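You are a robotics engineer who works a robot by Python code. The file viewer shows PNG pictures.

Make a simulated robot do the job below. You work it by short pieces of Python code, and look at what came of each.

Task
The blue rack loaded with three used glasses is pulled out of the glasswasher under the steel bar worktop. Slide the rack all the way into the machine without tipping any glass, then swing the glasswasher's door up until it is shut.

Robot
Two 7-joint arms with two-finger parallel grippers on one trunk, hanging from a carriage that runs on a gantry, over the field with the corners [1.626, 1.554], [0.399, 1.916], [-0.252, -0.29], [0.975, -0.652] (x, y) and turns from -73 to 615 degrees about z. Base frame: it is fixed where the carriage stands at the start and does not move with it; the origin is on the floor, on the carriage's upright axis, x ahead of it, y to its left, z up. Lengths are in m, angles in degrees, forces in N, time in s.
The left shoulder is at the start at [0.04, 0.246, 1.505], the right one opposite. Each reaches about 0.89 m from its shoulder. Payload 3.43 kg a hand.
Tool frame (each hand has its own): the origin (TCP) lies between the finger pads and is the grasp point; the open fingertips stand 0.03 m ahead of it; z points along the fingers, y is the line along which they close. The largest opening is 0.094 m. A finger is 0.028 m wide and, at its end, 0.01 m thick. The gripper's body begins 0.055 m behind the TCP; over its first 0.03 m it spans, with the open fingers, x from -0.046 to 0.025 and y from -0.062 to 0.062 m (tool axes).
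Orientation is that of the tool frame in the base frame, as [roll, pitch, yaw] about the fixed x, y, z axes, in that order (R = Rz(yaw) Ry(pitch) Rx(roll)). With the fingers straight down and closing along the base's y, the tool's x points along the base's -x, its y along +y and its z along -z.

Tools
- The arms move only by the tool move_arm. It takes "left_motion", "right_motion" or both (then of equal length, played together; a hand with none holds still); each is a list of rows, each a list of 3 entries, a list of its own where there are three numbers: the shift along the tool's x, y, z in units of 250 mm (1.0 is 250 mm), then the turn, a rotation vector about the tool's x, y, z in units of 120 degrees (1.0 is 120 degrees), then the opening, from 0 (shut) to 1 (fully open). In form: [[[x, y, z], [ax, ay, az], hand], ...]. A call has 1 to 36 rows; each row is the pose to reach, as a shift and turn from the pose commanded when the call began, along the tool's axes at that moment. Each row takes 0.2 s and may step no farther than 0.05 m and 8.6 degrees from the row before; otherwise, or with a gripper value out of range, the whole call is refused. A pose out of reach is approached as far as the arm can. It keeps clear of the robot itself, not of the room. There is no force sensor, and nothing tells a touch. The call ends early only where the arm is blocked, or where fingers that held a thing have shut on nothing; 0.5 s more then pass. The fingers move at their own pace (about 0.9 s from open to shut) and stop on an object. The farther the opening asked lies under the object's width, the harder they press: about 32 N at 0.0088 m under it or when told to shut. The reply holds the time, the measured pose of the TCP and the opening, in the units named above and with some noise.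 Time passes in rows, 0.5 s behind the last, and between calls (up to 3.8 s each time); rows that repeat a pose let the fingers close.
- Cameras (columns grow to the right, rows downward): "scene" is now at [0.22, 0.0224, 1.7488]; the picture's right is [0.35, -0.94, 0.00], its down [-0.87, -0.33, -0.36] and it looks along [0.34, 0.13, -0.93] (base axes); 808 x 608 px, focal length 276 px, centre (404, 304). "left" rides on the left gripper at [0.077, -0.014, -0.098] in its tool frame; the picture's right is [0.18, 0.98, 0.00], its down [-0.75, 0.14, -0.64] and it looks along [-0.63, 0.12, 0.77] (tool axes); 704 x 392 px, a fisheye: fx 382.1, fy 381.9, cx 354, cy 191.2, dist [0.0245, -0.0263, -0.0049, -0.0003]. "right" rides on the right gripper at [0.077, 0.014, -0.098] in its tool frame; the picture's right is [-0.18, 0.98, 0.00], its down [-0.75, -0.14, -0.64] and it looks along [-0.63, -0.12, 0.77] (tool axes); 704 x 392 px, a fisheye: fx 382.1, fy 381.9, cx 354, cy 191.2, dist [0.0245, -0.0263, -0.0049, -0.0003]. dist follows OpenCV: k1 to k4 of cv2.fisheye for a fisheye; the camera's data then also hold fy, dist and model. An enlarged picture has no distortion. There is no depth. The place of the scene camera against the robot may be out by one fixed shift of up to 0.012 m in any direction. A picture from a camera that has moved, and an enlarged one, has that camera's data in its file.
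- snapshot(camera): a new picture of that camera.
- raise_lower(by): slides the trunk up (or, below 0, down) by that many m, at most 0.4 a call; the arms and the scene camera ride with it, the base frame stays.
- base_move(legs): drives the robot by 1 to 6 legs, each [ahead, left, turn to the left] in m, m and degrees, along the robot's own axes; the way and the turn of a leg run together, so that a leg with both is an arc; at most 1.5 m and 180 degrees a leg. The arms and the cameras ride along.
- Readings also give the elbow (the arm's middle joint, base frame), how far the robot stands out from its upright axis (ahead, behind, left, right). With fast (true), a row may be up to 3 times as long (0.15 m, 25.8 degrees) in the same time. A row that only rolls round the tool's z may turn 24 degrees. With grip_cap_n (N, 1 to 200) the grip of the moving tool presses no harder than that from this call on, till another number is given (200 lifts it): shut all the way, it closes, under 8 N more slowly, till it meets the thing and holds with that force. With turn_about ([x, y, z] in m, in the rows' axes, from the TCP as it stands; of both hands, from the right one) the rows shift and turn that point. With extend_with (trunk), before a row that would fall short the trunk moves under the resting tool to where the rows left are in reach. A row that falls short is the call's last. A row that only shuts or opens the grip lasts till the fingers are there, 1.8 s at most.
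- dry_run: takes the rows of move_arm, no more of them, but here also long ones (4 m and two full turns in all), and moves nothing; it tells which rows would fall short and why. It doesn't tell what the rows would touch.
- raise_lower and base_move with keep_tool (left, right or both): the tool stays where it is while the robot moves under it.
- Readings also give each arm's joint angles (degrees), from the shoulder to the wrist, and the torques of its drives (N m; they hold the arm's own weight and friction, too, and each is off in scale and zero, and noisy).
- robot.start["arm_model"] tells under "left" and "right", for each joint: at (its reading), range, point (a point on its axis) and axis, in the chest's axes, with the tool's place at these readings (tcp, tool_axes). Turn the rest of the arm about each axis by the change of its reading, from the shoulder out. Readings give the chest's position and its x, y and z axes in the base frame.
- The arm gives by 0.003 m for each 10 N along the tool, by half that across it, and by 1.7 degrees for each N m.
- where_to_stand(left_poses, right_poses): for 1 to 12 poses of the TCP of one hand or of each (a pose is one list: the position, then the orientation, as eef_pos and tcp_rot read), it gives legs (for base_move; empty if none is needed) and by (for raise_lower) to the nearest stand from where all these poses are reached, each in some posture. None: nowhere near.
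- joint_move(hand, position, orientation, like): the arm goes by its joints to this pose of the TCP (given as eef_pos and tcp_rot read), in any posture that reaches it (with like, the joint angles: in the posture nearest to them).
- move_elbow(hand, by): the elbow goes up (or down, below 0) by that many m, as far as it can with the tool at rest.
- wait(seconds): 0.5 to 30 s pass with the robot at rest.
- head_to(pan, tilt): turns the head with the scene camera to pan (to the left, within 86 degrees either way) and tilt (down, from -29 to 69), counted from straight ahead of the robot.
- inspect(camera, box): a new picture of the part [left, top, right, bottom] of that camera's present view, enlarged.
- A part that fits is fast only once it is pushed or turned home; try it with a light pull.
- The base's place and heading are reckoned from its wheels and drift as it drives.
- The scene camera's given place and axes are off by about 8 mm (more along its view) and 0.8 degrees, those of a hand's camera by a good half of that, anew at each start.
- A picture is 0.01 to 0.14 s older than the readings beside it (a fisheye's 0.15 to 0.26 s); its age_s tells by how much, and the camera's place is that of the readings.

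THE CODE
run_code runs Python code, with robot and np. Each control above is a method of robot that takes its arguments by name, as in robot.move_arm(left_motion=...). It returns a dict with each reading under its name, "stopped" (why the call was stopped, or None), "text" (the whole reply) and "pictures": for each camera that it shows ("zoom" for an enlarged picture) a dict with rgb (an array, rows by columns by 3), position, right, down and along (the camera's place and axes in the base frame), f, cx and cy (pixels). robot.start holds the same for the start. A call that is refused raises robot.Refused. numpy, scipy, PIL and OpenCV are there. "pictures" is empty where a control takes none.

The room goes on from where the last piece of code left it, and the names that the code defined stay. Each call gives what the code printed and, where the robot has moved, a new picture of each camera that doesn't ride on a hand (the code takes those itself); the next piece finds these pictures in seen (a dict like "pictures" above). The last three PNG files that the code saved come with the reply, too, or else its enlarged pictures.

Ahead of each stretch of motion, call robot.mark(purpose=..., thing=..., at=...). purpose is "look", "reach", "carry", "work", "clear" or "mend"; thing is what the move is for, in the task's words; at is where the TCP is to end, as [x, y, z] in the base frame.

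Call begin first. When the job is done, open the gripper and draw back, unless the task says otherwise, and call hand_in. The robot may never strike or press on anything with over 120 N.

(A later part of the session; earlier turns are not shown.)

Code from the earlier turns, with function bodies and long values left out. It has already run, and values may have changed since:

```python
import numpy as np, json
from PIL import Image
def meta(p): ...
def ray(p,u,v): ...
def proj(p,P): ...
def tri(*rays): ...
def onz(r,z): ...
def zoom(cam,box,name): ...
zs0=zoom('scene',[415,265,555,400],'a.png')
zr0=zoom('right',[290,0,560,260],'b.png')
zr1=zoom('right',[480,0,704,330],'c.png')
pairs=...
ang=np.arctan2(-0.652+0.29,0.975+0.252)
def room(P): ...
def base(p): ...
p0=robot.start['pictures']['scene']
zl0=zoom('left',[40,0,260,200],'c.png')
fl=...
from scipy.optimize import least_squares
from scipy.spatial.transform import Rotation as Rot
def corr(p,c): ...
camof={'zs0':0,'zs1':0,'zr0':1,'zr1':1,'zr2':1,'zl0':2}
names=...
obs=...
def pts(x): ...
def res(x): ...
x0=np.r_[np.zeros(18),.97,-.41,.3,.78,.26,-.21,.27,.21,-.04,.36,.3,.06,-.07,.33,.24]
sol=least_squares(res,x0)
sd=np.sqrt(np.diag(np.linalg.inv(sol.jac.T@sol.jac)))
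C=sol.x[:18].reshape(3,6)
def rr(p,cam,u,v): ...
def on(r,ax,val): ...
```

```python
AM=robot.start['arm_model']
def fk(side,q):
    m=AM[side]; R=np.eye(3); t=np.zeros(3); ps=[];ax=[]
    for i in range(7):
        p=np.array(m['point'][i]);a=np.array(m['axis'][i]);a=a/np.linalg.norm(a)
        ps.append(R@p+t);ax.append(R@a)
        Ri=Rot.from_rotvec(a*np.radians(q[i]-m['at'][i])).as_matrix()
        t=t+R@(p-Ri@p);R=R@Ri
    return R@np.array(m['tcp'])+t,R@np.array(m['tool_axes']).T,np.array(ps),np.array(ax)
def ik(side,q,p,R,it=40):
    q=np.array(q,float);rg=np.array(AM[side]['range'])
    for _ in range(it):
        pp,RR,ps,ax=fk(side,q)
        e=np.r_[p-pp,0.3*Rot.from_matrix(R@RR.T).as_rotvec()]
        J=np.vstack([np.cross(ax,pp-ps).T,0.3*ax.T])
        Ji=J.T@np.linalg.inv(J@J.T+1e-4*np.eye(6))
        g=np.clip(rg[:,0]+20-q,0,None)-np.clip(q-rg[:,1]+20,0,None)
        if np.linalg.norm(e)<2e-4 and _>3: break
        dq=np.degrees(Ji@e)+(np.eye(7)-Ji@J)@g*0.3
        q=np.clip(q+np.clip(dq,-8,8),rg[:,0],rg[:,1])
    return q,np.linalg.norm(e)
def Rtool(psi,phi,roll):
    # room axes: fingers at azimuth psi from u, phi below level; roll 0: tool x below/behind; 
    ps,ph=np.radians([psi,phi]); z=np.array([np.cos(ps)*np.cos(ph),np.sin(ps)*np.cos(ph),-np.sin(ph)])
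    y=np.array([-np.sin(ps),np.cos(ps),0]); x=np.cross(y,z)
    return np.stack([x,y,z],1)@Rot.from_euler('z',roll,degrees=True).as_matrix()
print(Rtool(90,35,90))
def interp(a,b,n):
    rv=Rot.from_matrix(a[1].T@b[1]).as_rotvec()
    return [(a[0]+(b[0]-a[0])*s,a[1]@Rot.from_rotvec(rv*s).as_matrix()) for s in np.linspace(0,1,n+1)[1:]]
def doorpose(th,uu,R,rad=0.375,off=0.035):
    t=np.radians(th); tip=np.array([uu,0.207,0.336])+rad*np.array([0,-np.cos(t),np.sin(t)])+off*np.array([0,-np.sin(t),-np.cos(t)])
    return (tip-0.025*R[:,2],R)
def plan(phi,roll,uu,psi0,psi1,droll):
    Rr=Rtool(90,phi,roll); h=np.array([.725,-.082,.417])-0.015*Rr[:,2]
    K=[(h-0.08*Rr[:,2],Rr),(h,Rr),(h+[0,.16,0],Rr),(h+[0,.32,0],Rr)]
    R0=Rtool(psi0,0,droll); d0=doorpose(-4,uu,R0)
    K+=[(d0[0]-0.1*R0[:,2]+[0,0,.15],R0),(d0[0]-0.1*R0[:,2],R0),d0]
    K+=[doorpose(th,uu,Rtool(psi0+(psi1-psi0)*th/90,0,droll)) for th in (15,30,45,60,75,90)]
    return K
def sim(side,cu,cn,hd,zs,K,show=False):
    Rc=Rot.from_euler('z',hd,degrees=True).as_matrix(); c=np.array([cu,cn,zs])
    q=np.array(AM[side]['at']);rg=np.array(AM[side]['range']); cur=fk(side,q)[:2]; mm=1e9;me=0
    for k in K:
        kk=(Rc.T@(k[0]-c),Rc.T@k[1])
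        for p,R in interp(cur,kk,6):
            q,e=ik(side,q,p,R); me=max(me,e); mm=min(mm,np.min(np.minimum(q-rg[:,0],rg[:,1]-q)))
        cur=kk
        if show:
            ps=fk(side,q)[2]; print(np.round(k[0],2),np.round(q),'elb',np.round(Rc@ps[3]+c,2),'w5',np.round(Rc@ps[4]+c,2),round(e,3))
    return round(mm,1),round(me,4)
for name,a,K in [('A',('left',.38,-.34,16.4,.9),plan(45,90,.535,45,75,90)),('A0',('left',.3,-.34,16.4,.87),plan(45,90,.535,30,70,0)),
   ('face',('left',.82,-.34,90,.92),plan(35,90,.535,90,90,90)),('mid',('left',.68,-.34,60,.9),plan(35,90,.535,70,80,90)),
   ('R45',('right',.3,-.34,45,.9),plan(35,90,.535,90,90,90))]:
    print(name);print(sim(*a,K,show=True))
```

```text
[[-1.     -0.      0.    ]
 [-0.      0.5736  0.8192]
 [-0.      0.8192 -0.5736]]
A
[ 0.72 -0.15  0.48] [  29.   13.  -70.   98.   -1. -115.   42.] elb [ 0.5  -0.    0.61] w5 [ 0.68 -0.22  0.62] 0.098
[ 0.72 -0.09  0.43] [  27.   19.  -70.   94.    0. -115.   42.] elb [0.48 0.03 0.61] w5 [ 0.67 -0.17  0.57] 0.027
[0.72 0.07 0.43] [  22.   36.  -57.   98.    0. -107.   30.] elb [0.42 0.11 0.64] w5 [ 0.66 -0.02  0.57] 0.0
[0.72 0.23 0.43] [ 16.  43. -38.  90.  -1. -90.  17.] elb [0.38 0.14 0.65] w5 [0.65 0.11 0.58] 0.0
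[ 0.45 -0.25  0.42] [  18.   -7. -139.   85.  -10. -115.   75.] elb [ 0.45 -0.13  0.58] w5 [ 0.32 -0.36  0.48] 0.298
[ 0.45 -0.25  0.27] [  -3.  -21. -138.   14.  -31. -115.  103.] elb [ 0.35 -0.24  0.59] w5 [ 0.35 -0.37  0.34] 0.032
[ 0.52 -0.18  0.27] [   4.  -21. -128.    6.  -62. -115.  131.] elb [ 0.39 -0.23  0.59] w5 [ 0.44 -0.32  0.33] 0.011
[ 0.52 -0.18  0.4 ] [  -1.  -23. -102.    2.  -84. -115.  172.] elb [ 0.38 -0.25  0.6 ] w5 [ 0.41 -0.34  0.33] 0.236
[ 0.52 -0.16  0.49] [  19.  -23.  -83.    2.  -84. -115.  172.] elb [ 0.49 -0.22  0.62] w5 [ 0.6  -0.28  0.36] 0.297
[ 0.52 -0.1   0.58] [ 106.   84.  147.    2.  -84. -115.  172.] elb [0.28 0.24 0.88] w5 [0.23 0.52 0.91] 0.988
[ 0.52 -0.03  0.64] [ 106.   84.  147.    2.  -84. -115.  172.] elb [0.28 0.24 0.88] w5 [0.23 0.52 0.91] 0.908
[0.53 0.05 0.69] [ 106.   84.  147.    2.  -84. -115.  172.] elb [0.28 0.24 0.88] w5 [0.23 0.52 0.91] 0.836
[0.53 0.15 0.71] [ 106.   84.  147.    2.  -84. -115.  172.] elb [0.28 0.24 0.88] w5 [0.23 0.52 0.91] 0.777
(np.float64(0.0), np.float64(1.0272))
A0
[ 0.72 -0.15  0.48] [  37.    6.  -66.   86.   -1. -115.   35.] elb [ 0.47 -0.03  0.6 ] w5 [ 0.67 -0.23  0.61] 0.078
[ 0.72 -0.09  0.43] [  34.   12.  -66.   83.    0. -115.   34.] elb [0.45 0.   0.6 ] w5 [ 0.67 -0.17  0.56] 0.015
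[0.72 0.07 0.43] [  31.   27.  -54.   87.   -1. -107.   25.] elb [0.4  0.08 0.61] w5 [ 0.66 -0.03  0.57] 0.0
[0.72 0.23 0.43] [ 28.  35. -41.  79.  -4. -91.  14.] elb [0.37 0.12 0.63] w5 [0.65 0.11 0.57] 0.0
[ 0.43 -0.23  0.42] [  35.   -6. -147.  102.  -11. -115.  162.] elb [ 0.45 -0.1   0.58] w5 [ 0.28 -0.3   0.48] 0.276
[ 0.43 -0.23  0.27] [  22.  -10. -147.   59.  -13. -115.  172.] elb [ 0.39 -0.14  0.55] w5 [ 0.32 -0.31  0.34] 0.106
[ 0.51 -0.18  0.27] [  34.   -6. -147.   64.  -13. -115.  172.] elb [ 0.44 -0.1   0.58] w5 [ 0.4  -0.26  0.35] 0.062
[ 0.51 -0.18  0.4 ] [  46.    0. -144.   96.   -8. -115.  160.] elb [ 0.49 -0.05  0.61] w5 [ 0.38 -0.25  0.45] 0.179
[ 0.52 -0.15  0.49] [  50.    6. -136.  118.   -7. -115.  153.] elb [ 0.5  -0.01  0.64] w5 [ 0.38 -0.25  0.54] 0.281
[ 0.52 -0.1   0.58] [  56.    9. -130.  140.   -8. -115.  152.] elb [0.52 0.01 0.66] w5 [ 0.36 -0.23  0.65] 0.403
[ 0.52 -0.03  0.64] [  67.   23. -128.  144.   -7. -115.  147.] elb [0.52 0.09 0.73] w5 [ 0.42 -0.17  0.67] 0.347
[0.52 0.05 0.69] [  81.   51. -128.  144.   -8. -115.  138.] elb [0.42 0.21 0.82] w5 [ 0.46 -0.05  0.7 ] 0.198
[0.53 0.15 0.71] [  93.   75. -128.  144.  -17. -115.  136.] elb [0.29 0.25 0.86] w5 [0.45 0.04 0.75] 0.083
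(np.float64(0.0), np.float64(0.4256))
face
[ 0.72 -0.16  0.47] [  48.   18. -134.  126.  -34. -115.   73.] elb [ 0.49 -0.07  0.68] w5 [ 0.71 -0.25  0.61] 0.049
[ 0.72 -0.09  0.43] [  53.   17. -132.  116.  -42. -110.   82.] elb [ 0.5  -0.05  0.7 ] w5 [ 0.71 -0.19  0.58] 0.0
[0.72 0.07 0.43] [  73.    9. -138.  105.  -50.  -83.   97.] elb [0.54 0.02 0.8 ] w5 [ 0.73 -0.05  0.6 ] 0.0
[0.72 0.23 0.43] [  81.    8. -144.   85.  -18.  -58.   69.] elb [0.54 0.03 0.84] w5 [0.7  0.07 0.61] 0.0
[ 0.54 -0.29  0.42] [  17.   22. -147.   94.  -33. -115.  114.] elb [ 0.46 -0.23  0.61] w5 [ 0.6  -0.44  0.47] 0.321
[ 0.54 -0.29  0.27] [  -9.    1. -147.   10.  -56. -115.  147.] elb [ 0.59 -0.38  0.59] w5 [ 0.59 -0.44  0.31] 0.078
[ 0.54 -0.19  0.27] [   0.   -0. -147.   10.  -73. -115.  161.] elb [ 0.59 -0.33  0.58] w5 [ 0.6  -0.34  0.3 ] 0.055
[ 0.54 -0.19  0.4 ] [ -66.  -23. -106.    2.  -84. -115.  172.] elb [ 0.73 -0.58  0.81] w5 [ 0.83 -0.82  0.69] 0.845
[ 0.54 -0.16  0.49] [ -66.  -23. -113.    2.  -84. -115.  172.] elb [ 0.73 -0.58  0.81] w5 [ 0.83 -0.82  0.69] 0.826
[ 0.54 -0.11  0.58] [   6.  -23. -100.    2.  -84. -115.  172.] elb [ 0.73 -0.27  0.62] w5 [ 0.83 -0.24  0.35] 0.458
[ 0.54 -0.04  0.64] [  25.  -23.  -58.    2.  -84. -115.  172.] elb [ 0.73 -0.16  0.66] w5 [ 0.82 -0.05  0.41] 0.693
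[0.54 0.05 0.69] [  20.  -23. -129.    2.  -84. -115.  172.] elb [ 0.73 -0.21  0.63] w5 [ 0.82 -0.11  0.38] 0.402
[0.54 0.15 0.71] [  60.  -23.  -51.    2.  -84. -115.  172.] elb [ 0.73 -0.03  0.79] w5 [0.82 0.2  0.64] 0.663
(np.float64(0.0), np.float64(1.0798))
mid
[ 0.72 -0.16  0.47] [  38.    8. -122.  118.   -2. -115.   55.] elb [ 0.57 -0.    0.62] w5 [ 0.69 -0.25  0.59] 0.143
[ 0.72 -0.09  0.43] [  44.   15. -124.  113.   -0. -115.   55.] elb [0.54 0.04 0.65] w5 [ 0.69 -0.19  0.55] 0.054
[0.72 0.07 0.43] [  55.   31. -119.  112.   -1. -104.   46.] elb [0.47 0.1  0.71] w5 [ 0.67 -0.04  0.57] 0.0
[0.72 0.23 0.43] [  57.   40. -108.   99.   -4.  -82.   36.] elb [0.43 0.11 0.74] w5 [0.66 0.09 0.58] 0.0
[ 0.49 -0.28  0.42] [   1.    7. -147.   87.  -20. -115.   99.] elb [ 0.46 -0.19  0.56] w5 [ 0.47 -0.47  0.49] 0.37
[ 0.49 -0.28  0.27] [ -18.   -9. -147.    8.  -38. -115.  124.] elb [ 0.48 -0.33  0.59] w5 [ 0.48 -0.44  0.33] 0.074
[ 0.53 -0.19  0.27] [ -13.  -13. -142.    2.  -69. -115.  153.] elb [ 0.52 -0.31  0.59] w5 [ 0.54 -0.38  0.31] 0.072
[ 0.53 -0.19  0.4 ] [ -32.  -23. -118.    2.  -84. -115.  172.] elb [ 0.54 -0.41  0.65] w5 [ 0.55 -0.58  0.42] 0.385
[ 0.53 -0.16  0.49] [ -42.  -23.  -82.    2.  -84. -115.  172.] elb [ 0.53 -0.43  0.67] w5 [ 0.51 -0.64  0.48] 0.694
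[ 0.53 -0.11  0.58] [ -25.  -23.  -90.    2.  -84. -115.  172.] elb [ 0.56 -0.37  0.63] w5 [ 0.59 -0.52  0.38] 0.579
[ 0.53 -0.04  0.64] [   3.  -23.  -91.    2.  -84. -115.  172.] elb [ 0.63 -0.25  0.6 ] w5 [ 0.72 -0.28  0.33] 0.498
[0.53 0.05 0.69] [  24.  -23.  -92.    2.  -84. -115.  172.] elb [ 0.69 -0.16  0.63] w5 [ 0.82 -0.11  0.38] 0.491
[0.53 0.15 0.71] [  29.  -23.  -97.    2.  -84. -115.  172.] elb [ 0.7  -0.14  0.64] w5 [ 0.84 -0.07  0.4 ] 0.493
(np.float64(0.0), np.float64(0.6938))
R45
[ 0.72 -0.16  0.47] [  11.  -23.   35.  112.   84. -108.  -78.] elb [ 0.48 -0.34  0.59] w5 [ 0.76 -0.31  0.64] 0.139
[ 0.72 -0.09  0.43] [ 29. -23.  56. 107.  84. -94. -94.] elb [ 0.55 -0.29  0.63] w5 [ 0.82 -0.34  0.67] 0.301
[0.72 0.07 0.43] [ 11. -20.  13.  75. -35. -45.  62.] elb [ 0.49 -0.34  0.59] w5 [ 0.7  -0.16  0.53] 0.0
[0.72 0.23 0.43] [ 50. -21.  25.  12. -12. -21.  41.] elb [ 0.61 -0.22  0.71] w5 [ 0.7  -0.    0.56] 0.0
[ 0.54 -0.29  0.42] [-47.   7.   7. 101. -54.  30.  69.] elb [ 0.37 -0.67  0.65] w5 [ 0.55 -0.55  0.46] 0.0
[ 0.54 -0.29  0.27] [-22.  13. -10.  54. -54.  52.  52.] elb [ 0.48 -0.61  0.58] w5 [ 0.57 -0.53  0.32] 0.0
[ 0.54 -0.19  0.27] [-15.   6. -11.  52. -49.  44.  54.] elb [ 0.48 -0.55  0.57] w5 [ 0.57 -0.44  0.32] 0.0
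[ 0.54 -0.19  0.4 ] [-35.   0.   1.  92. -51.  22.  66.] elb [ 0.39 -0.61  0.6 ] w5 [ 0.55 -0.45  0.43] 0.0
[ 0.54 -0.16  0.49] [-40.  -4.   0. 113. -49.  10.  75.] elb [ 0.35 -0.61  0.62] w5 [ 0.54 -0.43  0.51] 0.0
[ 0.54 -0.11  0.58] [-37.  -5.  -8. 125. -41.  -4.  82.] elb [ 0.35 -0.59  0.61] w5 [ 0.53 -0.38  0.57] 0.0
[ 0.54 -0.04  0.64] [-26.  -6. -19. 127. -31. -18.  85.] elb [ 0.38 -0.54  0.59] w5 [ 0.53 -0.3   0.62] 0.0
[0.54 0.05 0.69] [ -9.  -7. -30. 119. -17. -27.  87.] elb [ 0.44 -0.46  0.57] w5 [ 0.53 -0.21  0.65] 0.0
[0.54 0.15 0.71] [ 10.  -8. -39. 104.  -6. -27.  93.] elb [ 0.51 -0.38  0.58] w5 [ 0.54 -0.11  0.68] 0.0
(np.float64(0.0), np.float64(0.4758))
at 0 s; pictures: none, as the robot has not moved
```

```python
def sim(side,cu,cn,hd,zs,K,seed=(0,25,0,80,0,0,0),show=False):
    Rc=Rot.from_euler('z',hd,degrees=True).as_matrix()
    q=np.array(seed,float);rg=np.array(AM[side]['range']); cur=None; mm=1e9;me=0
    for i,k in enumerate(K):
        c=np.array([cu,cn,zs[0] if i<5 else zs[1]])
        kk=(Rc.T@(k[0]-c),Rc.T@k[1])
        for p,R in (interp(cur,kk,6) if cur else [kk]):
            q,e=ik(side,q,p,R,80); me=max(me,e); mm=min(mm,np.min(np.minimum(q-rg[:,0],rg[:,1]-q)))
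        cur=kk
        if show:
            ps=fk(side,q)[2]; print(np.round(k[0],2),np.round(q),'elb',np.round(Rc@ps[3]+c,2),'w5',np.round(Rc@ps[4]+c,2),round(e,3))
    return round(mm,1),round(me,4)
for name,a,K in [('A',('left',.45,-.34,16.4,(1.1,.87)),plan(45,90,.535,45,75,90)),
   ('face',('left',.82,-.34,90,(1.0,.88)),plan(40,90,.535,90,90,90)),('mid',('left',.68,-.34,60,(1.1,.88)),plan(45,90,.535,70,80,90)),
   ('R45',('right',.4,-.25,45,(.88,.88)),plan(35,90,.535,90,90,90)),('R90',('right',.3,-.34,90,(.88,.88)),plan(35,90,.535,90,90,90))]:
    print(name);print(sim(*a,K,show=True))
```

```text
A
[ 0.72 -0.15  0.48] [  1. -23. -29.  48.  84. -26. -53.] elb [ 0.49 -0.22  0.79] w5 [ 0.7  -0.34  0.64] 0.026
[ 0.72 -0.09  0.43] [  7. -17. -36.  35.  77. -39. -35.] elb [ 0.51 -0.19  0.79] w5 [ 0.68 -0.29  0.58] 0.0
[0.72 0.07 0.43] [  5.   2. -32.  52.  66. -46. -38.] elb [ 0.47 -0.08  0.76] w5 [ 0.68 -0.13  0.58] 0.0
[0.72 0.23 0.43] [  8.  13. -20.  48.  45. -44. -32.] elb [ 0.47 -0.01  0.77] w5 [0.68 0.03 0.58] 0.0
[ 0.45 -0.25  0.42] [-20. -23.  28.  16.   4. 102. -97.] elb [ 0.37 -0.23  0.79] w5 [ 0.35 -0.33  0.53] 0.168
[ 0.45 -0.25  0.27] [ -37.  -23.   11.   36.  -36.   99. -136.] elb [ 0.3  -0.26  0.6 ] w5 [ 0.28 -0.34  0.33] 0.0
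[ 0.52 -0.18  0.27] [ -32.  -23.   29.   42.  -65.   81. -158.] elb [ 0.32 -0.25  0.58] w5 [ 0.32 -0.26  0.3 ] 0.015
[ 0.52 -0.18  0.4 ] [-54. -17. -30.  84.  71.  56. -64.] elb [ 0.22 -0.27  0.66] w5 [ 0.39 -0.38  0.46] 0.0
[ 0.52 -0.16  0.49] [-61.  -9. -42. 108.  74.  49. -77.] elb [ 0.17 -0.24  0.69] w5 [ 0.39 -0.36  0.55] 0.0
[ 0.52 -0.1   0.58] [-64.  -2. -49. 129.  74.  45. -91.] elb [ 0.15 -0.21  0.7 ] w5 [ 0.4  -0.32  0.63] 0.0
[ 0.52 -0.03  0.64] [ -62.    6.  -52.  144.   76.   40. -104.] elb [ 0.14 -0.17  0.69] w5 [ 0.4  -0.26  0.68] 0.026
[0.53 0.05 0.69] [ -62.   10.  -42.  144.   75.   29. -109.] elb [ 0.13 -0.13  0.69] w5 [ 0.4  -0.23  0.65] 0.135
[0.53 0.15 0.71] [ -56.    5.  -13.  144.   68.    1. -109.] elb [ 0.16 -0.15  0.66] w5 [ 0.44 -0.13  0.62] 0.167
(np.float64(0.0), np.float64(0.1677))
face
[ 0.72 -0.15  0.48] [-31.  24. -65. 111.  66. -18. -86.] elb [ 0.46 -0.45  0.72] w5 [ 0.72 -0.37  0.63] 0.0
[ 0.72 -0.09  0.43] [-23.  20. -60. 100.  57. -21. -77.] elb [ 0.48 -0.41  0.69] w5 [ 0.72 -0.31  0.57] 0.0
[0.72 0.07 0.43] [ -7.  16. -52.  91.  42. -32. -72.] elb [ 0.51 -0.32  0.67] w5 [ 0.71 -0.16  0.56] 0.0
[0.72 0.23 0.43] [ 12.   7. -43.  68.  24. -33. -64.] elb [ 0.55 -0.21  0.67] w5 [0.71 0.01 0.56] 0.0
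[ 0.54 -0.29  0.42] [-43.   9. -26.  53.  78.  65. -26.] elb [ 0.54 -0.51  0.73] w5 [ 0.6  -0.51  0.46] 0.0
[ 0.54 -0.29  0.27] [-40.   2. -13.  47.  62.  77. -35.] elb [ 0.57 -0.5   0.6 ] w5 [ 0.6  -0.5   0.32] 0.0
[ 0.54 -0.19  0.27] [-35.  12. -29.  57.  63.  56. -40.] elb [ 0.52 -0.47  0.59] w5 [ 0.58 -0.42  0.32] 0.0
[ 0.54 -0.19  0.4 ] [-50.  32. -39.  96.  66.  38. -54.] elb [ 0.41 -0.51  0.67] w5 [ 0.56 -0.44  0.44] 0.0
[ 0.54 -0.16  0.49] [-54.  45. -43. 119.  69.  29. -64.] elb [ 0.35 -0.49  0.71] w5 [ 0.55 -0.42  0.53] 0.0
[ 0.54 -0.11  0.58] [-53.  56. -44. 137.  71.  18. -73.] elb [ 0.31 -0.45  0.74] w5 [ 0.54 -0.37  0.6 ] 0.0
[ 0.54 -0.04  0.64] [-47.  60. -36. 144.  66.   2. -78.] elb [ 0.29 -0.42  0.74] w5 [ 0.53 -0.31  0.63] 0.036
[0.54 0.05 0.69] [-21.  64. -40. 144.  65. -20. -75.] elb [ 0.28 -0.34  0.72] w5 [ 0.52 -0.21  0.65] 0.034
[0.54 0.15 0.71] [  3.  63. -43. 137.  52. -35. -62.] elb [ 0.28 -0.27  0.71] w5 [ 0.51 -0.11  0.67] 0.0
(np.float64(0.0), np.float64(0.0438))
mid
[ 0.72 -0.15  0.48] [-30.  -8. -49.  78.  71. -11. -71.] elb [ 0.47 -0.35  0.8 ] w5 [ 0.72 -0.35  0.66] 0.0
[ 0.72 -0.09  0.43] [-21.  -7. -45.  66.  63. -13. -62.] elb [ 0.49 -0.3   0.78] w5 [ 0.72 -0.29  0.6 ] 0.0
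[0.72 0.07 0.43] [ -8.  -1. -37.  66.  51. -24. -62.] elb [ 0.49 -0.21  0.76] w5 [ 0.71 -0.14  0.59] 0.0
[0.72 0.23 0.43] [  9.   2. -28.  50.  35. -26. -56.] elb [ 0.53 -0.11  0.77] w5 [0.71 0.02 0.59] 0.0
[ 0.49 -0.28  0.42] [ -23.   -4.   13.    8.   -5.  108. -102.] elb [ 0.45 -0.28  0.78] w5 [ 0.41 -0.38  0.51] 0.053
[ 0.49 -0.28  0.27] [ -47.   -8.    5.   45.  -17.   93. -109.] elb [ 0.41 -0.4   0.63] w5 [ 0.41 -0.45  0.35] 0.0
[ 0.53 -0.19  0.27] [ -47.  -11.   10.   60.  -21.   77. -110.] elb [ 0.42 -0.4   0.63] w5 [ 0.43 -0.37  0.35] 0.0
[ 0.53 -0.19  0.4 ] [-66.  -9.  -6.  96.  12.  64. -88.] elb [ 0.39 -0.46  0.72] w5 [ 0.47 -0.38  0.46] 0.039
[ 0.53 -0.16  0.49] [-65.  21. -43. 113.  71.  45. -68.] elb [ 0.26 -0.38  0.72] w5 [ 0.48 -0.4   0.54] 0.0
[ 0.53 -0.11  0.58] [-64.  34. -51. 133.  77.  37. -80.] elb [ 0.21 -0.32  0.73] w5 [ 0.47 -0.35  0.62] 0.0
[ 0.53 -0.04  0.64] [-60.  45. -52. 144.  78.  28. -90.] elb [ 0.19 -0.26  0.73] w5 [ 0.46 -0.3   0.65] 0.049
[0.53 0.05 0.69] [-59.  50. -34. 144.  75.   8. -92.] elb [ 0.18 -0.22  0.74] w5 [ 0.44 -0.22  0.63] 0.125
[0.53 0.15 0.71] [-46.  47. -13. 144.  65. -20. -86.] elb [ 0.2  -0.19  0.69] w5 [ 0.47 -0.1   0.64] 0.092
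(np.float64(0.0), np.float64(0.1255))
R45
[ 0.72 -0.16  0.47] [-36.  -3.  22. 131. -71. -28. 102.] elb [ 0.48 -0.51  0.59] w5 [ 0.73 -0.39  0.59] 0.0
[ 0.72 -0.09  0.43] [-30.  -4.  11. 119. -57. -33.  91.] elb [ 0.49 -0.48  0.57] w5 [ 0.73 -0.33  0.54] 0.0
[0.72 0.07 0.43] [-12.  -6.  -9. 103. -34. -42.  84.] elb [ 0.55 -0.39  0.54] w5 [ 0.72 -0.17  0.53] 0.0
[0.72 0.23 0.43] [ 13.  -9. -24.  74. -18. -36.  87.] elb [ 0.63 -0.28  0.56] w5 [ 0.72 -0.01  0.53] 0.0
[ 0.54 -0.29  0.42] [-62.  33. -22. 107. -10.  49.  77.] elb [ 0.55 -0.69  0.72] w5 [ 0.55 -0.53  0.48] 0.0
[ 0.54 -0.29  0.27] [-38.  24. -34.  68. -11.  65.  76.] elb [ 0.57 -0.6   0.61] w5 [ 0.55 -0.51  0.34] 0.0
[ 0.54 -0.19  0.27] [-31.  18. -35.  70. -11.  54.  76.] elb [ 0.56 -0.56  0.59] w5 [ 0.55 -0.43  0.34] 0.0
[ 0.54 -0.19  0.4 ] [-48.  26. -30. 103.  -8.  39.  78.] elb [ 0.55 -0.64  0.65] w5 [ 0.55 -0.44  0.45] 0.0
[ 0.54 -0.16  0.49] [-51.  31. -34. 122.  -1.  25.  80.] elb [ 0.56 -0.66  0.67] w5 [ 0.54 -0.42  0.53] 0.0
[ 0.54 -0.11  0.58] [-47.  31. -41. 135.   3.   9.  78.] elb [ 0.57 -0.65  0.66] w5 [ 0.54 -0.38  0.59] 0.0
[ 0.54 -0.04  0.64] [-38.  19. -46. 140.   2. -11.  74.] elb [ 0.53 -0.59  0.61] w5 [ 0.53 -0.3   0.63] 0.0
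[0.54 0.05 0.69] [-25.   2. -50. 135.   2. -26.  71.] elb [ 0.5  -0.48  0.56] w5 [ 0.52 -0.21  0.66] 0.0
[0.54 0.15 0.71] [ -9.  -9. -52. 121.   7. -31.  73.] elb [ 0.52 -0.37  0.55] w5 [ 0.52 -0.11  0.67] 0.0
(np.float64(4.0), np.float64(0.0001))
R90
[ 0.72 -0.16  0.47] [-43. -17.  64. 128. -67.  -8. 108.] elb [ 0.48 -0.52  0.63] w5 [ 0.73 -0.38  0.62] 0.0
[ 0.72 -0.09  0.43] [-43.  -7.  47. 121. -49. -13. 106.] elb [ 0.53 -0.51  0.62] w5 [ 0.73 -0.32  0.56] 0.0
[0.72 0.07 0.43] [-22.   2.  36. 111. -42. -29. 106.] elb [ 0.57 -0.4   0.56] w5 [ 0.74 -0.17  0.54] 0.0
[0.72 0.23 0.43] [  2.   8.  26.  89. -31. -35.  99.] elb [ 0.61 -0.26  0.55] w5 [ 0.73 -0.01  0.53] 0.0
[ 0.54 -0.29  0.42] [-66. -21.  29.  97. -58.  55.  58.] elb [ 0.44 -0.58  0.72] w5 [ 0.57 -0.52  0.48] 0.003
[ 0.54 -0.29  0.27] [-43.  -2.  13.  53. -52.  76.  47.] elb [ 0.54 -0.51  0.61] w5 [ 0.59 -0.5   0.33] 0.0
[ 0.54 -0.19  0.27] [-38.  -9.  24.  62. -51.  59.  52.] elb [ 0.51 -0.48  0.6 ] w5 [ 0.58 -0.42  0.33] 0.0
[ 0.54 -0.19  0.4 ] [-57. -20.  24. 100. -44.  45.  67.] elb [ 0.44 -0.56  0.68] w5 [ 0.56 -0.43  0.45] 0.0
[ 0.54 -0.16  0.49] [-66.  -5.   2. 123.  -7.  39.  86.] elb [ 0.52 -0.6   0.71] w5 [ 0.54 -0.38  0.53] 0.054
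[ 0.54 -0.11  0.58] [-66.  29. -24. 139.  38.  22.  94.] elb [ 0.7  -0.56  0.73] w5 [ 0.53 -0.37  0.61] 0.0
[ 0.54 -0.04  0.64] [-37.  50. -48. 144.  65.   2.  90.] elb [ 0.79 -0.42  0.68] w5 [ 0.54 -0.31  0.62] 0.041
[0.54 0.05 0.69] [-14.  50. -48. 144.  65. -21.  90.] elb [ 0.79 -0.34  0.65] w5 [ 0.54 -0.21  0.64] 0.039
[0.54 0.15 0.71] [  7.  50. -47. 137.  56. -37. 102.] elb [ 0.79 -0.25  0.65] w5 [ 0.54 -0.11  0.67] 0.0
(np.float64(0.0), np.float64(0.0657))
at 0 s; pictures: none, as the robot has not moved
```

```python
import time,itertools
def plan2(phi,uu):
    Rr=Rtool(90,phi,90); h=np.array([.725,-.082,.417])-0.015*Rr[:,2]
    K=[(h-0.07*Rr[:,2],Rr),(h,Rr),(h+[0,.17,0],Rr),(h+[0,.35,0],Rr)]
    R0=Rtool(90,0,90); d0=doorpose(-3,uu,R0)
    K+=[(d0[0]+[0,-.08,.15],Rtool(90,20,90)),(d0[0]+[0,-.08,0],R0),d0]
    K+=[doorpose(th,uu,R0) for th in (15,30,45,60,75,90)]
    return K
t=time.time();out=[]
for cu,cn,hd in itertools.product((.35,.45,.55),(-.34,-.28),(16.4,30,45)):
    r=[sim('right',cu,cn,hd,(.88,.88),plan2(35,uu),seed=(-20,20,0,100,-30,-30,80)) for uu in (.535,.725)]
    print(cu,cn,hd,[tuple(map(float,x)) for x in r])
    if time.time()-t>100:break
```

```text
0.35 -0.34 16.4 [(0.0, 1.5997), (0.0, 1.3625)]
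0.35 -0.34 30 [(0.0, 0.2504), (0.0, 0.2504)]
0.35 -0.34 45 [(0.0, 0.0123), (0.0, 0.0123)]
0.35 -0.28 16.4 [(0.0, 1.2817), (0.0, 1.2817)]
0.35 -0.28 30 [(0.0, 0.0797), (0.0, 0.0797)]
0.35 -0.28 45 [(4.8, 0.0), (12.0, 0.0)]
0.45 -0.34 16.4 [(0.0, 0.3877), (0.0, 0.8731)]
0.45 -0.34 30 [(0.0, 1.4741), (0.0, 1.538)]
0.45 -0.34 45 [(2.1, 0.0), (2.1, 0.0)]
0.45 -0.28 16.4 [(0.0, 0.1835), (0.0, 0.1835)]
0.45 -0.28 30 [(0.0, 0.0002), (0.0, 0.0001)]
0.45 -0.28 45 [(9.1, 0.0002), (7.6, 0.0001)]
0.55 -0.34 16.4 [(0.0, 0.2976), (0.0, 0.2976)]
0.55 -0.34 30 [(0.0, 0.2352), (0.0, 0.2352)]
0.55 -0.34 45 [(0.1, 0.0001), (0.1, 0.0001)]
0.55 -0.28 16.4 [(0.0, 0.1454), (0.0, 0.1454)]
0.55 -0.28 30 [(0.0, 0.0072), (0.0, 0.0072)]
0.55 -0.28 45 [(5.0, 0.0001), (5.0, 0.0001)]
at 0 s; pictures: none, as the robot has not moved
```

```python
t=time.time()
for cu,cn,hd in itertools.product((.33,.4,.47),(-.335,-.30),(50,57,64)):
    r=[sim('right',cu,cn,hd,(.88,.88),plan2(35,uu),seed=(-20,20,0,100,-30,-30,80)) for uu in (.535,.725)]
    print(cu,cn,hd,[tuple(map(float,x)) for x in r])
    if time.time()-t>100:break
print(sim('right',.38,-.32,52,(.88,.88),plan2(35,.725),seed=(-20,20,0,100,-30,-30,80),show=True))
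```

```text
0.33 -0.335 50 [(10.6, 0.0), (10.8, 0.0001)]
0.33 -0.335 57 [(0.3, 0.0), (15.9, 0.0)]
0.33 -0.335 64 [(0.1, 0.0), (12.1, 0.0)]
0.33 -0.3 50 [(1.6, 0.0), (14.2, 0.0)]
0.33 -0.3 57 [(0.2, 0.0), (12.4, 0.0)]
0.33 -0.3 64 [(0.0, 0.0347), (8.8, 0.0)]
0.4 -0.335 50 [(9.0, 0.0), (9.0, 0.0001)]
0.4 -0.335 57 [(8.1, 0.0), (6.1, 0.0001)]
0.4 -0.335 64 [(0.2, 0.0), (2.0, 0.0)]
0.4 -0.3 50 [(8.1, 0.0), (7.9, 0.0001)]
0.4 -0.3 57 [(0.6, 0.0002), (2.5, 0.0002)]
0.4 -0.3 64 [(0.5, 0.0001), (0.2, 0.0)]
0.47 -0.335 50 [(6.7, 0.0001), (6.7, 0.0001)]
0.47 -0.335 57 [(10.6, 0.0001), (7.4, 0.0001)]
0.47 -0.335 64 [(8.4, 0.0), (0.1, 0.0)]
0.47 -0.3 50 [(9.7, 0.0001), (6.7, 0.0001)]
0.47 -0.3 57 [(8.5, 0.0), (0.0, 0.0)]
0.47 -0.3 64 [(6.8, 0.0001), (0.4, 0.0001)]
[ 0.72 -0.15  0.47] [-33.   7.  11. 128. -51. -31. 105.] elb [ 0.54 -0.59  0.58] w5 [ 0.74 -0.38  0.58] 0.0
[ 0.72 -0.09  0.43] [-25.   3.   4. 116. -43. -33.  95.] elb [ 0.54 -0.54  0.56] w5 [ 0.73 -0.33  0.54] 0.0
[0.72 0.08 0.43] [ -2.  -5.  -9.  95. -27. -40.  86.] elb [ 0.58 -0.41  0.54] w5 [ 0.72 -0.16  0.53] 0.0
[0.72 0.26 0.43] [ 29. -11. -21.  53. -14. -28.  90.] elb [ 0.65 -0.25  0.61] w5 [0.72 0.02 0.54] 0.0
[ 0.72 -0.27  0.43] [-55.  27.   9. 120. -26.  13. 100.] elb [ 0.58 -0.72  0.68] w5 [ 0.72 -0.51  0.54] 0.0
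[ 0.72 -0.27  0.28] [-27.  24. -12.  67. -29.  57.  81.] elb [ 0.63 -0.61  0.59] w5 [ 0.73 -0.5   0.35] 0.0
[ 0.72 -0.19  0.28] [-20.  20. -14.  66. -28.  49.  82.] elb [ 0.63 -0.57  0.57] w5 [ 0.73 -0.43  0.34] 0.0
[ 0.72 -0.19  0.4 ] [-36.  20.  -2.  98. -28.  33.  90.] elb [ 0.59 -0.64  0.6 ] w5 [ 0.72 -0.44  0.44] 0.0
[ 0.72 -0.16  0.49] [-39.  19.   2. 117. -27.  19.  98.] elb [ 0.58 -0.65  0.61] w5 [ 0.72 -0.42  0.52] 0.0
[ 0.72 -0.11  0.58] [-34.  18.   0. 129. -27.   4. 105.] elb [ 0.59 -0.62  0.59] w5 [ 0.72 -0.38  0.58] 0.0
[ 0.72 -0.04  0.64] [-19.  14.  -5. 131. -29. -13. 110.] elb [ 0.61 -0.55  0.56] w5 [ 0.73 -0.3   0.63] 0.0
[0.72 0.05 0.69] [ -3.   7. -12. 125. -28. -25. 110.] elb [ 0.64 -0.45  0.54] w5 [ 0.74 -0.21  0.66] 0.0
[0.72 0.15 0.71] [ 12.  -1. -17. 110. -24. -28. 105.] elb [ 0.65 -0.35  0.55] w5 [ 0.73 -0.11  0.68] 0.0
(np.float64(10.9), np.float64(0.0))
at 0 s; pictures: none, as the robot has not moved
```

```python
ST=dict(cu=.35,cn=-.335,hd=54,zs=.88)
Rc=Rot.from_euler('z',ST['hd'],degrees=True).as_matrix(); cc=np.array([ST['cu'],ST['cn'],ST['zs']])
def pose(s,side): return np.array(s[side+'_eef_pos']),Rot.from_euler('xyz',s[side+'_tcp_rot'],degrees=True).as_matrix()
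def rows(cur,poses,grips):
    if np.isscalar(grips): grips=[grips]*len(poses)
    return [[(cur[1].T@(p-cur[0])/.25).tolist(),(np.degrees(Rot.from_matrix(cur[1].T@R).as_rotvec())/120).tolist(),float(g)] for (p,R),g in zip(poses,grips)]
def ease(n,ramp=0.3):
    t=(np.arange(n)+.5)/n; v=np.sin(np.pi/2*np.clip(np.minimum(t,1-t)/ramp,0,1)); return np.cumsum(v)/v.sum()
def line(a,b,S):
    rv=Rot.from_matrix(a[1].T@b[1]).as_rotvec()
    return [(a[0]+(b[0]-a[0])*s,a[1]@Rot.from_rotvec(rv*s).as_matrix()) for s in S]
Rr=Rtool(90,35,90); preR=(np.array([.725,-.082,.417])-0.11*Rr[:,2],Rr)
tuckL=(np.array([.37,-.06,.32]),Rtool(20,30,0))
rel=lambda k:(Rc.T@(k[0]-cc),Rc.T@k[1])
M={}
for side,k in (('left',tuckL),('right',preR)):
    q=np.array(AM[side]['at']); cur=fk(side,q)[:2]
    L=line(cur,rel(k),ease(14)); M[side]=rows(cur,L,1.0)
    print(side,cur[0],rel(k)[0],M[side][-1])
    for p,R in L:
        q,e=ik(side,q,p,R); print(np.round(q),round(e,4))
    print(np.round(fk(side,q)[2]@Rc.T+cc,2))
d=robot.dry_run(left_motion=M['left'],right_motion=M['right']); print(d)
```

```text
left [ 0.4529  0.0977 -0.4946] [ 0.2342  0.1455 -0.56  ] [[0.8746584860041601, 0.19104241797172478, 0.2616000000000003], [0.1481854862901543, -0.4846928858534972, 0.2566647911988486], 1.0]
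[  6.  -2. -20.  93.   1. -98.  19.] 0.0
[  3.  -1. -20.  96.  -0. -95.  18.] 0.0
[ -2.   1. -20. 101.  -1. -90.  17.] 0.0
[ -8.   3. -20. 106.  -2. -83.  16.] 0.0
[-14.   6. -20. 110.  -3. -76.  14.] 0.0
[-20.   8. -19. 113.  -4. -67.  13.] 0.0
[-25.  11. -19. 115.  -5. -57.  12.] 0.0
[-30.  14. -19. 115.  -5. -47.  10.] 0.0
[-34.  17. -19. 115.  -5. -36.   9.] 0.0
[-38.  20. -18. 114.  -5. -25.   7.] 0.0
[-41.  22. -18. 112.  -5. -14.   5.] 0.0
[-43.  23. -18. 109.  -5.  -5.   3.] 0.0
[-44.  24. -19. 107.  -5.   0.   1.] 0.0
[-44.  24. -19. 107.  -5.   2.   1.] 0.0
[[ 0.23 -0.2   0.88]
 [ 0.17 -0.16  0.88]
 [ 0.1  -0.19  0.81]
 [-0.05 -0.24  0.63]
 [ 0.15 -0.14  0.46]
 [ 0.22 -0.12  0.42]
 [ 0.26 -0.1   0.39]]
right [ 0.3608 -0.2908 -0.5751] [ 0.3522 -0.2076 -0.3999] [[0.03455828540233618, 0.33236894173366144, -0.7009032569805269], [-0.4230876616119218, -0.21535854316831335, 0.41380285792781096], 1.0]
[ -2.  10.  10.  89. -84. -79.  75.] 0.0002
[ -3.   0.  22.  92. -82. -85.  63.] 0.0002
[ -2.  -9.  32.  96. -79. -89.  53.] 0.0001
[ -0. -20.  43. 101. -74. -92.  41.] 0.0001
[  3. -23.  52. 108. -63. -93.  25.] 0.0682
[  1. -23.  49. 116. -29. -94.  -4.] 0.1444
[ -4. -23.  21. 113.  69. -97. -69.] 0.0081
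[  -4.  -23.   23.  115.   75. -101.  -72.] 0.0203
[  -3.  -23.   24.  118.   80. -104.  -73.] 0.0372
[  -3.  -23.   25.  121.   84. -107.  -74.] 0.052
[  -3.  -23.   27.  124.   84. -110.  -73.] 0.0787
[  -3.  -23.   28.  126.   84. -112.  -73.] 0.101
[  -3.  -23.   29.  128.   84. -113.  -72.] 0.1159
[  -3.  -23.   29.  128.   84. -113.  -72.] 0.1212
[[ 0.51 -0.4   0.88]
 [ 0.57 -0.45  0.88]
 [ 0.54 -0.43  0.79]
 [ 0.48 -0.37  0.56]
 [ 0.75 -0.29  0.64]
 [ 0.78 -0.36  0.62]
 [ 0.78 -0.32  0.58]]
{'stopped': None, 'text': "right hand would fall short: row 4, 5, 6, 7, 8, 9, 10, 11, 12, 13, 14 (row 4: the arm would meet the robot's body; short by 0.011 m and 4.0 degrees; another posture of the arm reaches the last pose; with extend_with the robot looks for a place from which the rows are in reach)", 'right hand would fall short': "row 4, 5, 6, 7, 8, 9, 10, 11, 12, 13, 14 (row 4: the arm would meet the robot's body; short by 0.011 m and 4.0 degrees; another posture of the arm reaches the last pose; with extend_with the robot looks for a place from which the rows are in reach)", 'pictures': {}}
at 0 s; pictures: scene
```

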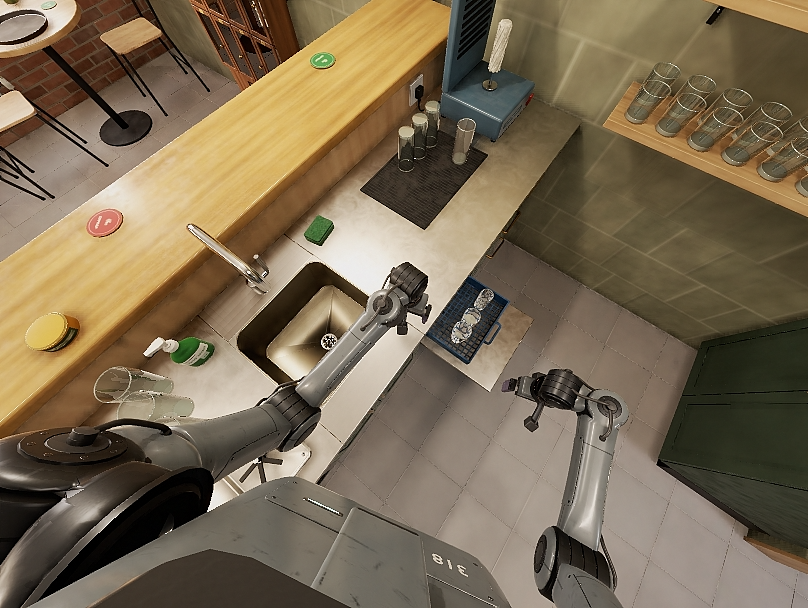

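```python
qT,e=ik('right',(-30,28,-15,120,-20,-30,85),*rel(preR),it=100); print(np.round(qT),e)
q0=np.array(AM['right']['at']); cur=fk('right',q0)[:2]
LR=[fk('right',q0+(qT-q0)*s)[:2] for s in ease(14)]
for p,R in LR: print(np.round(Rc@p+cc,3))
M['right']=rows(cur,LR,1-0.5*ease(14))
print(robot.dry_run(left_motion=M['left'],right_motion=M['right'])['text'])
for uu in (.535,.725,.9):
    K=[rel(k) for k in plan2(35,uu)][1:]
    rw=rows(cur,LR+K,.5)
    print(uu,robot.dry_run(left_motion=M['left']+[M['left'][-1]]*len(K),right_motion=rw)['text'])
```

```text
[-35.  30.   5. 130. -36. -24. 119.] 2.686143336563892e-05
[ 0.797 -0.214  0.305]
[ 0.795 -0.215  0.307]
[ 0.793 -0.215  0.311]
[ 0.79  -0.214  0.318]
[ 0.786 -0.211  0.327]
[ 0.782 -0.207  0.339]
[ 0.777 -0.202  0.353]
[ 0.771 -0.197  0.371]
[ 0.764 -0.191  0.39 ]
[ 0.755 -0.185  0.413]
[ 0.744 -0.179  0.437]
[ 0.735 -0.175  0.459]
[ 0.728 -0.173  0.475]
[ 0.725 -0.172  0.48 ]
every row is in reach
0.535 every row is in reach
0.725 every row is in reach
0.9 every row is in reach
at 0 s; pictures: scene
```

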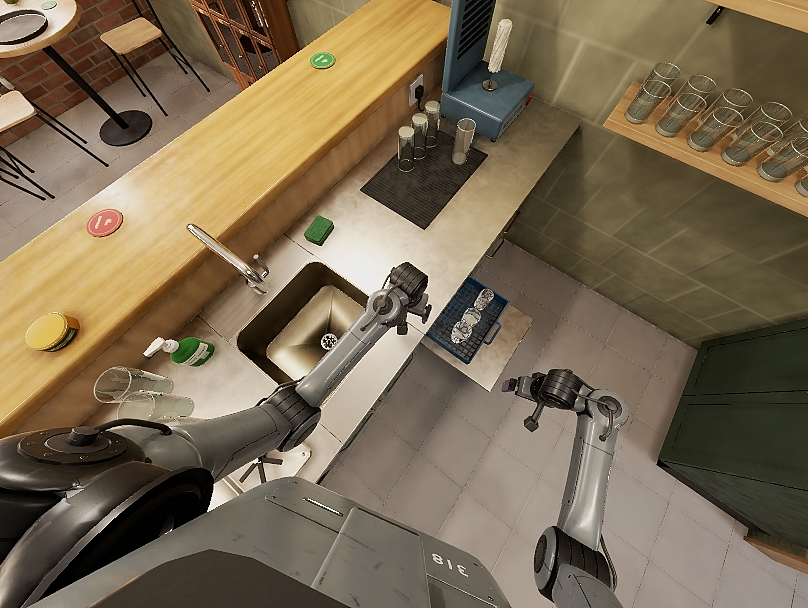

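```python
def show(s):
    print('stopped:',s['stopped'],'clock',s['clock'])
    for side in('left','right'):
        p,R=pose(s,side); print(side,'room',room(p),'z-axis',room(R[:,2]),'grip',s[side+'_grip_width'],'\n  q',s[side+'_joint angles'],'\n  tau',s[side+'_joint torques'],'elbow',room(s[side+'_elbow']))
    print('chest',room(s['chest position']),s['robot x, y, heading'],s['trunk travel left (down, up)'])
th=np.radians(ST['hd'])+ang; D=base([ST['cu'],ST['cn'],0])[:2]
V=np.array([[np.sin(th),-(1-np.cos(th))],[1-np.cos(th),np.sin(th)]])/th
al=np.linalg.solve(V,D); print(al,np.degrees(th))
robot.mark(purpose='reach',thing='the blue rack',at=base([.797,-.214,.93]).tolist())
s=robot.base_move(legs=[[float(al[0]),float(al[1]),float(np.degrees(th))]]); show(s); print(s['text'])
```

```text
[ 0.0944 -0.4841] 37.56243727610097
stopped: None clock 3.2
left room [0.5403 0.0858 1.0089] z-axis [-0.0014  0.001  -1.    ] grip 0.094 
  q [7.4, -2.6, -19.8, 91.3, 0.8, -99.2, 19.2] 
  tau [11.99, -5.01, 0.32, 10.78, -0.16, -0.01, -0.02] elbow [ 0.2397 -0.111   1.1727]
right room [ 0.7971 -0.2209  0.9296] z-axis [-0.0014  0.001  -1.    ] grip 0.0938 
  q [-1.2, 12.7, 6.6, 88.3, -83.7, -77.1, 77.0] 
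  tau [8.54, 4.67, 2.83, 6.12, 0.01, 0.01, -0.01] elbow [ 0.6451 -0.4796  1.1755]
chest [ 0.3472 -0.3368  1.5048] [0.2413, -0.4192, 37.0] [-0.658, 0.123]
clock: 3.2
left_eef_pos: [0.5425, -0.0706, 1.0089]
left_tcp_rot: [179.9, 0.0, -143.2]
left_grip_width: 0.094
left_joint angles: [7.4, -2.6, -19.8, 91.3, 0.8, -99.2, 19.2]
left_joint torques: [11.99, -5.01, 0.32, 10.78, -0.16, -0.01, -0.02]
left_elbow: [0.1985, -0.1743, 1.1727]
right_eef_pos: [0.702, -0.4374, 0.9296]
right_tcp_rot: [179.9, 0.0, -143.0]
right_grip_width: 0.0938
right_joint angles: [-1.2, 12.7, 6.6, 88.3, -83.7, -77.1, 77.0]
right_joint torques: [8.54, 4.67, 2.83, 6.12, 0.01, 0.01, -0.01]
right_elbow: [0.483, -0.6425, 1.1755]
trunk travel left (down, up): [-0.658, 0.123]
robot x, y, heading: [0.2413, -0.4192, 37.0]
stands out: [0.502, 0.094, 0.306, 0.418]
chest position: [0.2377, -0.4213, 1.5048]
chest axes: [[0.7998, 0.6003, 0.0001], [-0.6003, 0.7998, -0.0001], [-0.0001, 0.0, 1.0]]
head pan, tilt: [20.4, 68.8]
at 3 s; pictures: scene
```

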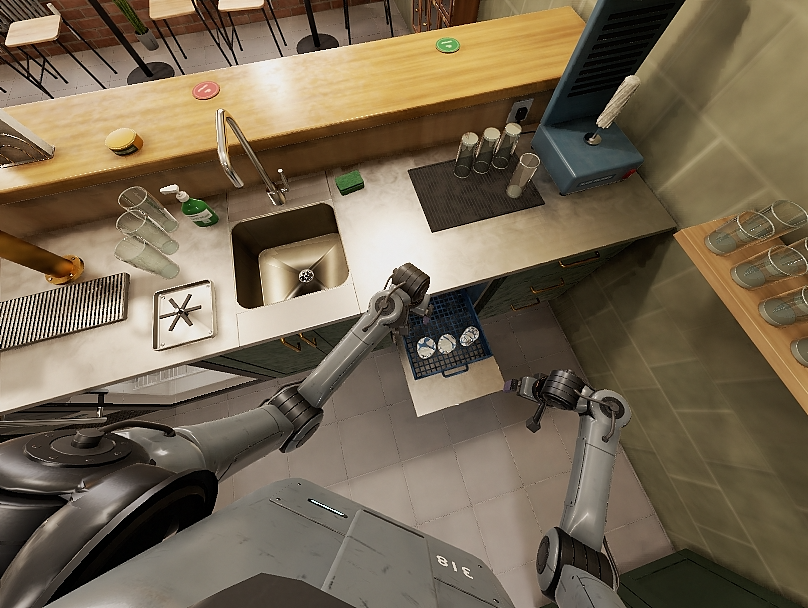

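```python
zs4=zoom('scene',[380,270,530,430],'a.png'); s1=s
zr4=robot.snapshot(camera='right')['pictures']['right']
robot.mark(purpose='reach',thing='the blue rack',at=base([.725,-.175,1.105]).tolist())
s=robot.move_arm(left_motion=M['left'],right_motion=M['right']); show(s)
zs5=zoom('scene',[370,270,530,430],'b.png')
```

```text
stopped: None clock 6.4
left room [ 0.3697 -0.064   0.9439] z-axis [ 0.8165  0.2886 -0.5   ] grip 0.094 
  q [-43.9, 24.6, -19.1, 106.5, -4.3, 2.7, 0.8] 
  tau [-3.38, 0.8, 0.72, 9.61, 0.01, 0.98, -0.02] elbow [-0.0477 -0.2388  1.2607]
right room [ 0.725  -0.1777  1.1051] z-axis [ 0.0103  0.8191 -0.5736] grip 0.0469 
  q [-26.9, -3.6, 26.0, 128.0, -69.7, -32.4, 107.8] 
  tau [1.69, 1.92, 0.78, 6.72, 0.5, 0.76, -0.01] elbow [ 0.4897 -0.5508  1.191 ]
chest [ 0.3475 -0.3371  1.505 ] [0.2416, -0.4195, 37.0] [-0.658, 0.123]
at 6 s; pictures: scene, a.png, b.png
```

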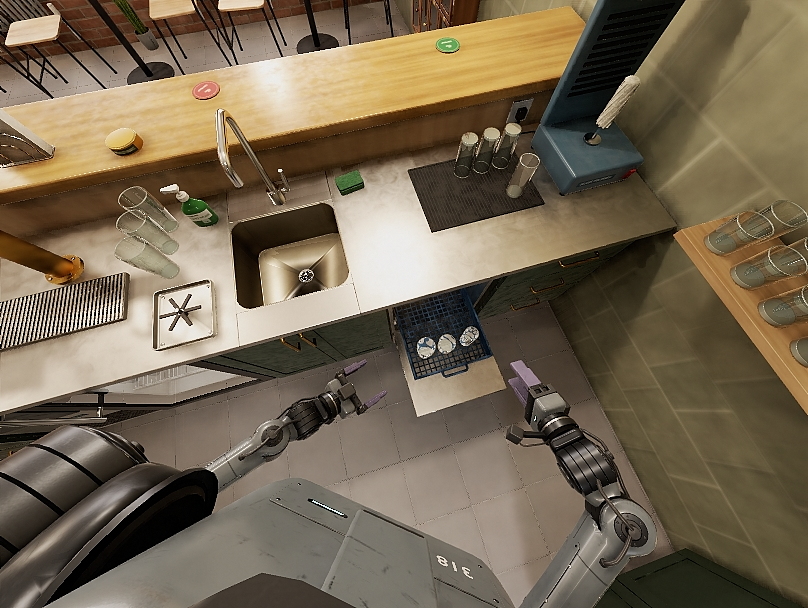

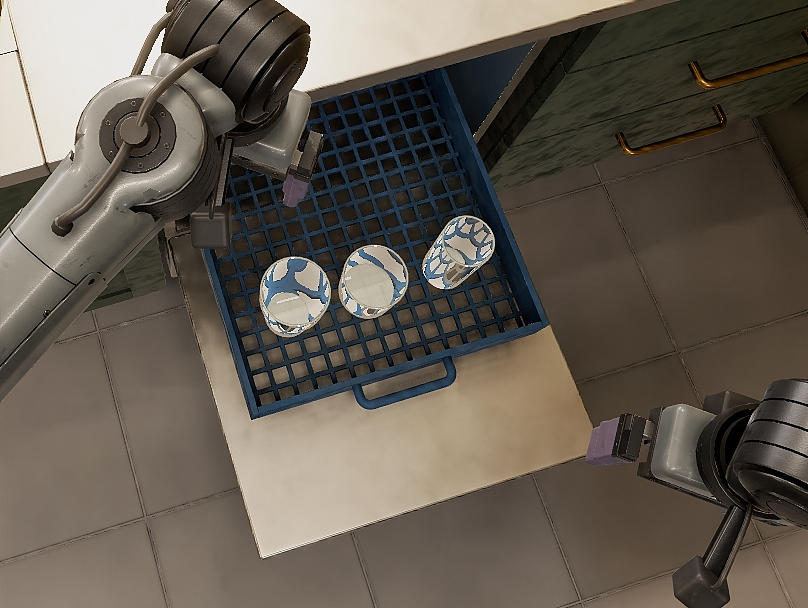

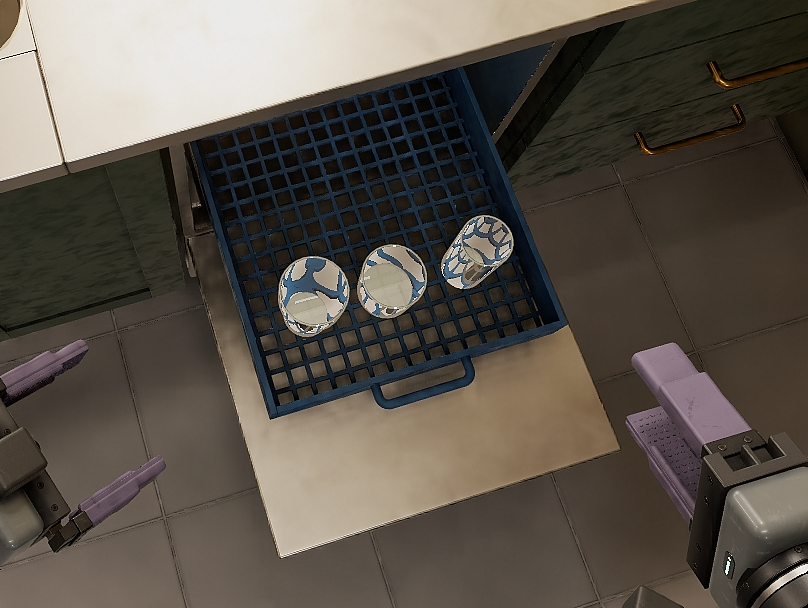

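```python
o5={'dn':(280,557),'df':(620,450),'rn':(269,418),'rf':(568,324),'hn':(382,403),'hf':(470,380)}
D=pts(sol.x[18:])
for k,uv in o5.items():
    r=rr(zs5,0,*uv); kk=[a for a,b in names.items() if b==k][0]
    print(k,np.array(D[k]),on(r,2,D[k][2]),tri(r,rr(zs0,0,*pairs[kk][0])))
```

```text
dn [ 0.4937 -0.2143  0.3357] [ 0.5006 -0.2189  0.3357] (array([ 0.5013, -0.2197,  0.3126]), [3.12373590734629e-05, 3.123735907353269e-05])
df [ 0.9572 -0.2143  0.3357] [ 0.959  -0.2205  0.3357] (array([ 0.9701, -0.2206,  0.3069]), [0.0013984125786463903, 0.0013984125786464753])
rn [ 0.5324 -0.0528  0.4298] [ 0.5317 -0.0617  0.4298] (array([ 0.5359, -0.0564,  0.3974]), [0.0036749635503934273, 0.00367496355039341])
rf [ 0.9184 -0.0528  0.4298] [ 0.9249 -0.0586  0.4298] (array([ 0.9378, -0.0555,  0.3941]), [0.0004292648169494113, 0.00042926481694941437])
hn [ 0.67   -0.0797  0.4164] [ 0.6716 -0.083   0.4164] (array([ 0.6739, -0.0819,  0.4035]), [0.0003608868462467945, 0.0003608868462467366])
hf [ 0.7809 -0.0797  0.4164] [ 0.7858 -0.0876  0.4164] (array([ 0.7953, -0.0842,  0.3834]), [0.002053489339648035, 0.0020534893396478167])
at 6 s; pictures: none, as the robot has not moved
```

```python
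robot.mark(purpose='reach',thing='the blue rack',at=base([.725,-.178,.485]).tolist())
s=robot.raise_lower(by=-0.4)
if s['stopped'] is None: s=robot.raise_lower(by=-0.22)
show(s)
def snap(cam,name):
    z=robot.snapshot(camera=cam)['pictures'][cam]; Image.fromarray(z['rgb']).save(name); return z
pr6=snap('right','a.png'); pl6=snap('left','b.png')
```

```text
stopped: None clock 14.9
left room [ 0.3711 -0.0637  0.3255] z-axis [ 0.8169  0.2877 -0.5   ] grip 0.094 
  q [-44.2, 24.3, -18.7, 106.9, -4.8, 2.3, 0.5] 
  tau [-3.73, 0.79, 0.65, 9.24, -0.12, 1.03, -0.1] elbow [-0.0455 -0.2376  0.6401]
right room [ 0.7226 -0.1784  0.4854] z-axis [ 0.0113  0.8191 -0.5736] grip 0.0469 
  q [-26.8, -3.4, 25.8, 128.4, -69.7, -32.5, 108.2] 
  tau [1.86, 1.02, 1.16, 6.9, 0.68, 0.91, -0.02] elbow [ 0.4909 -0.5508  0.5676]
chest [ 0.3493 -0.3373  0.8844] [0.2416, -0.4195, 37.0] [-0.038, 0.743]
at 15 s; pictures: scene, a.png, b.png
```

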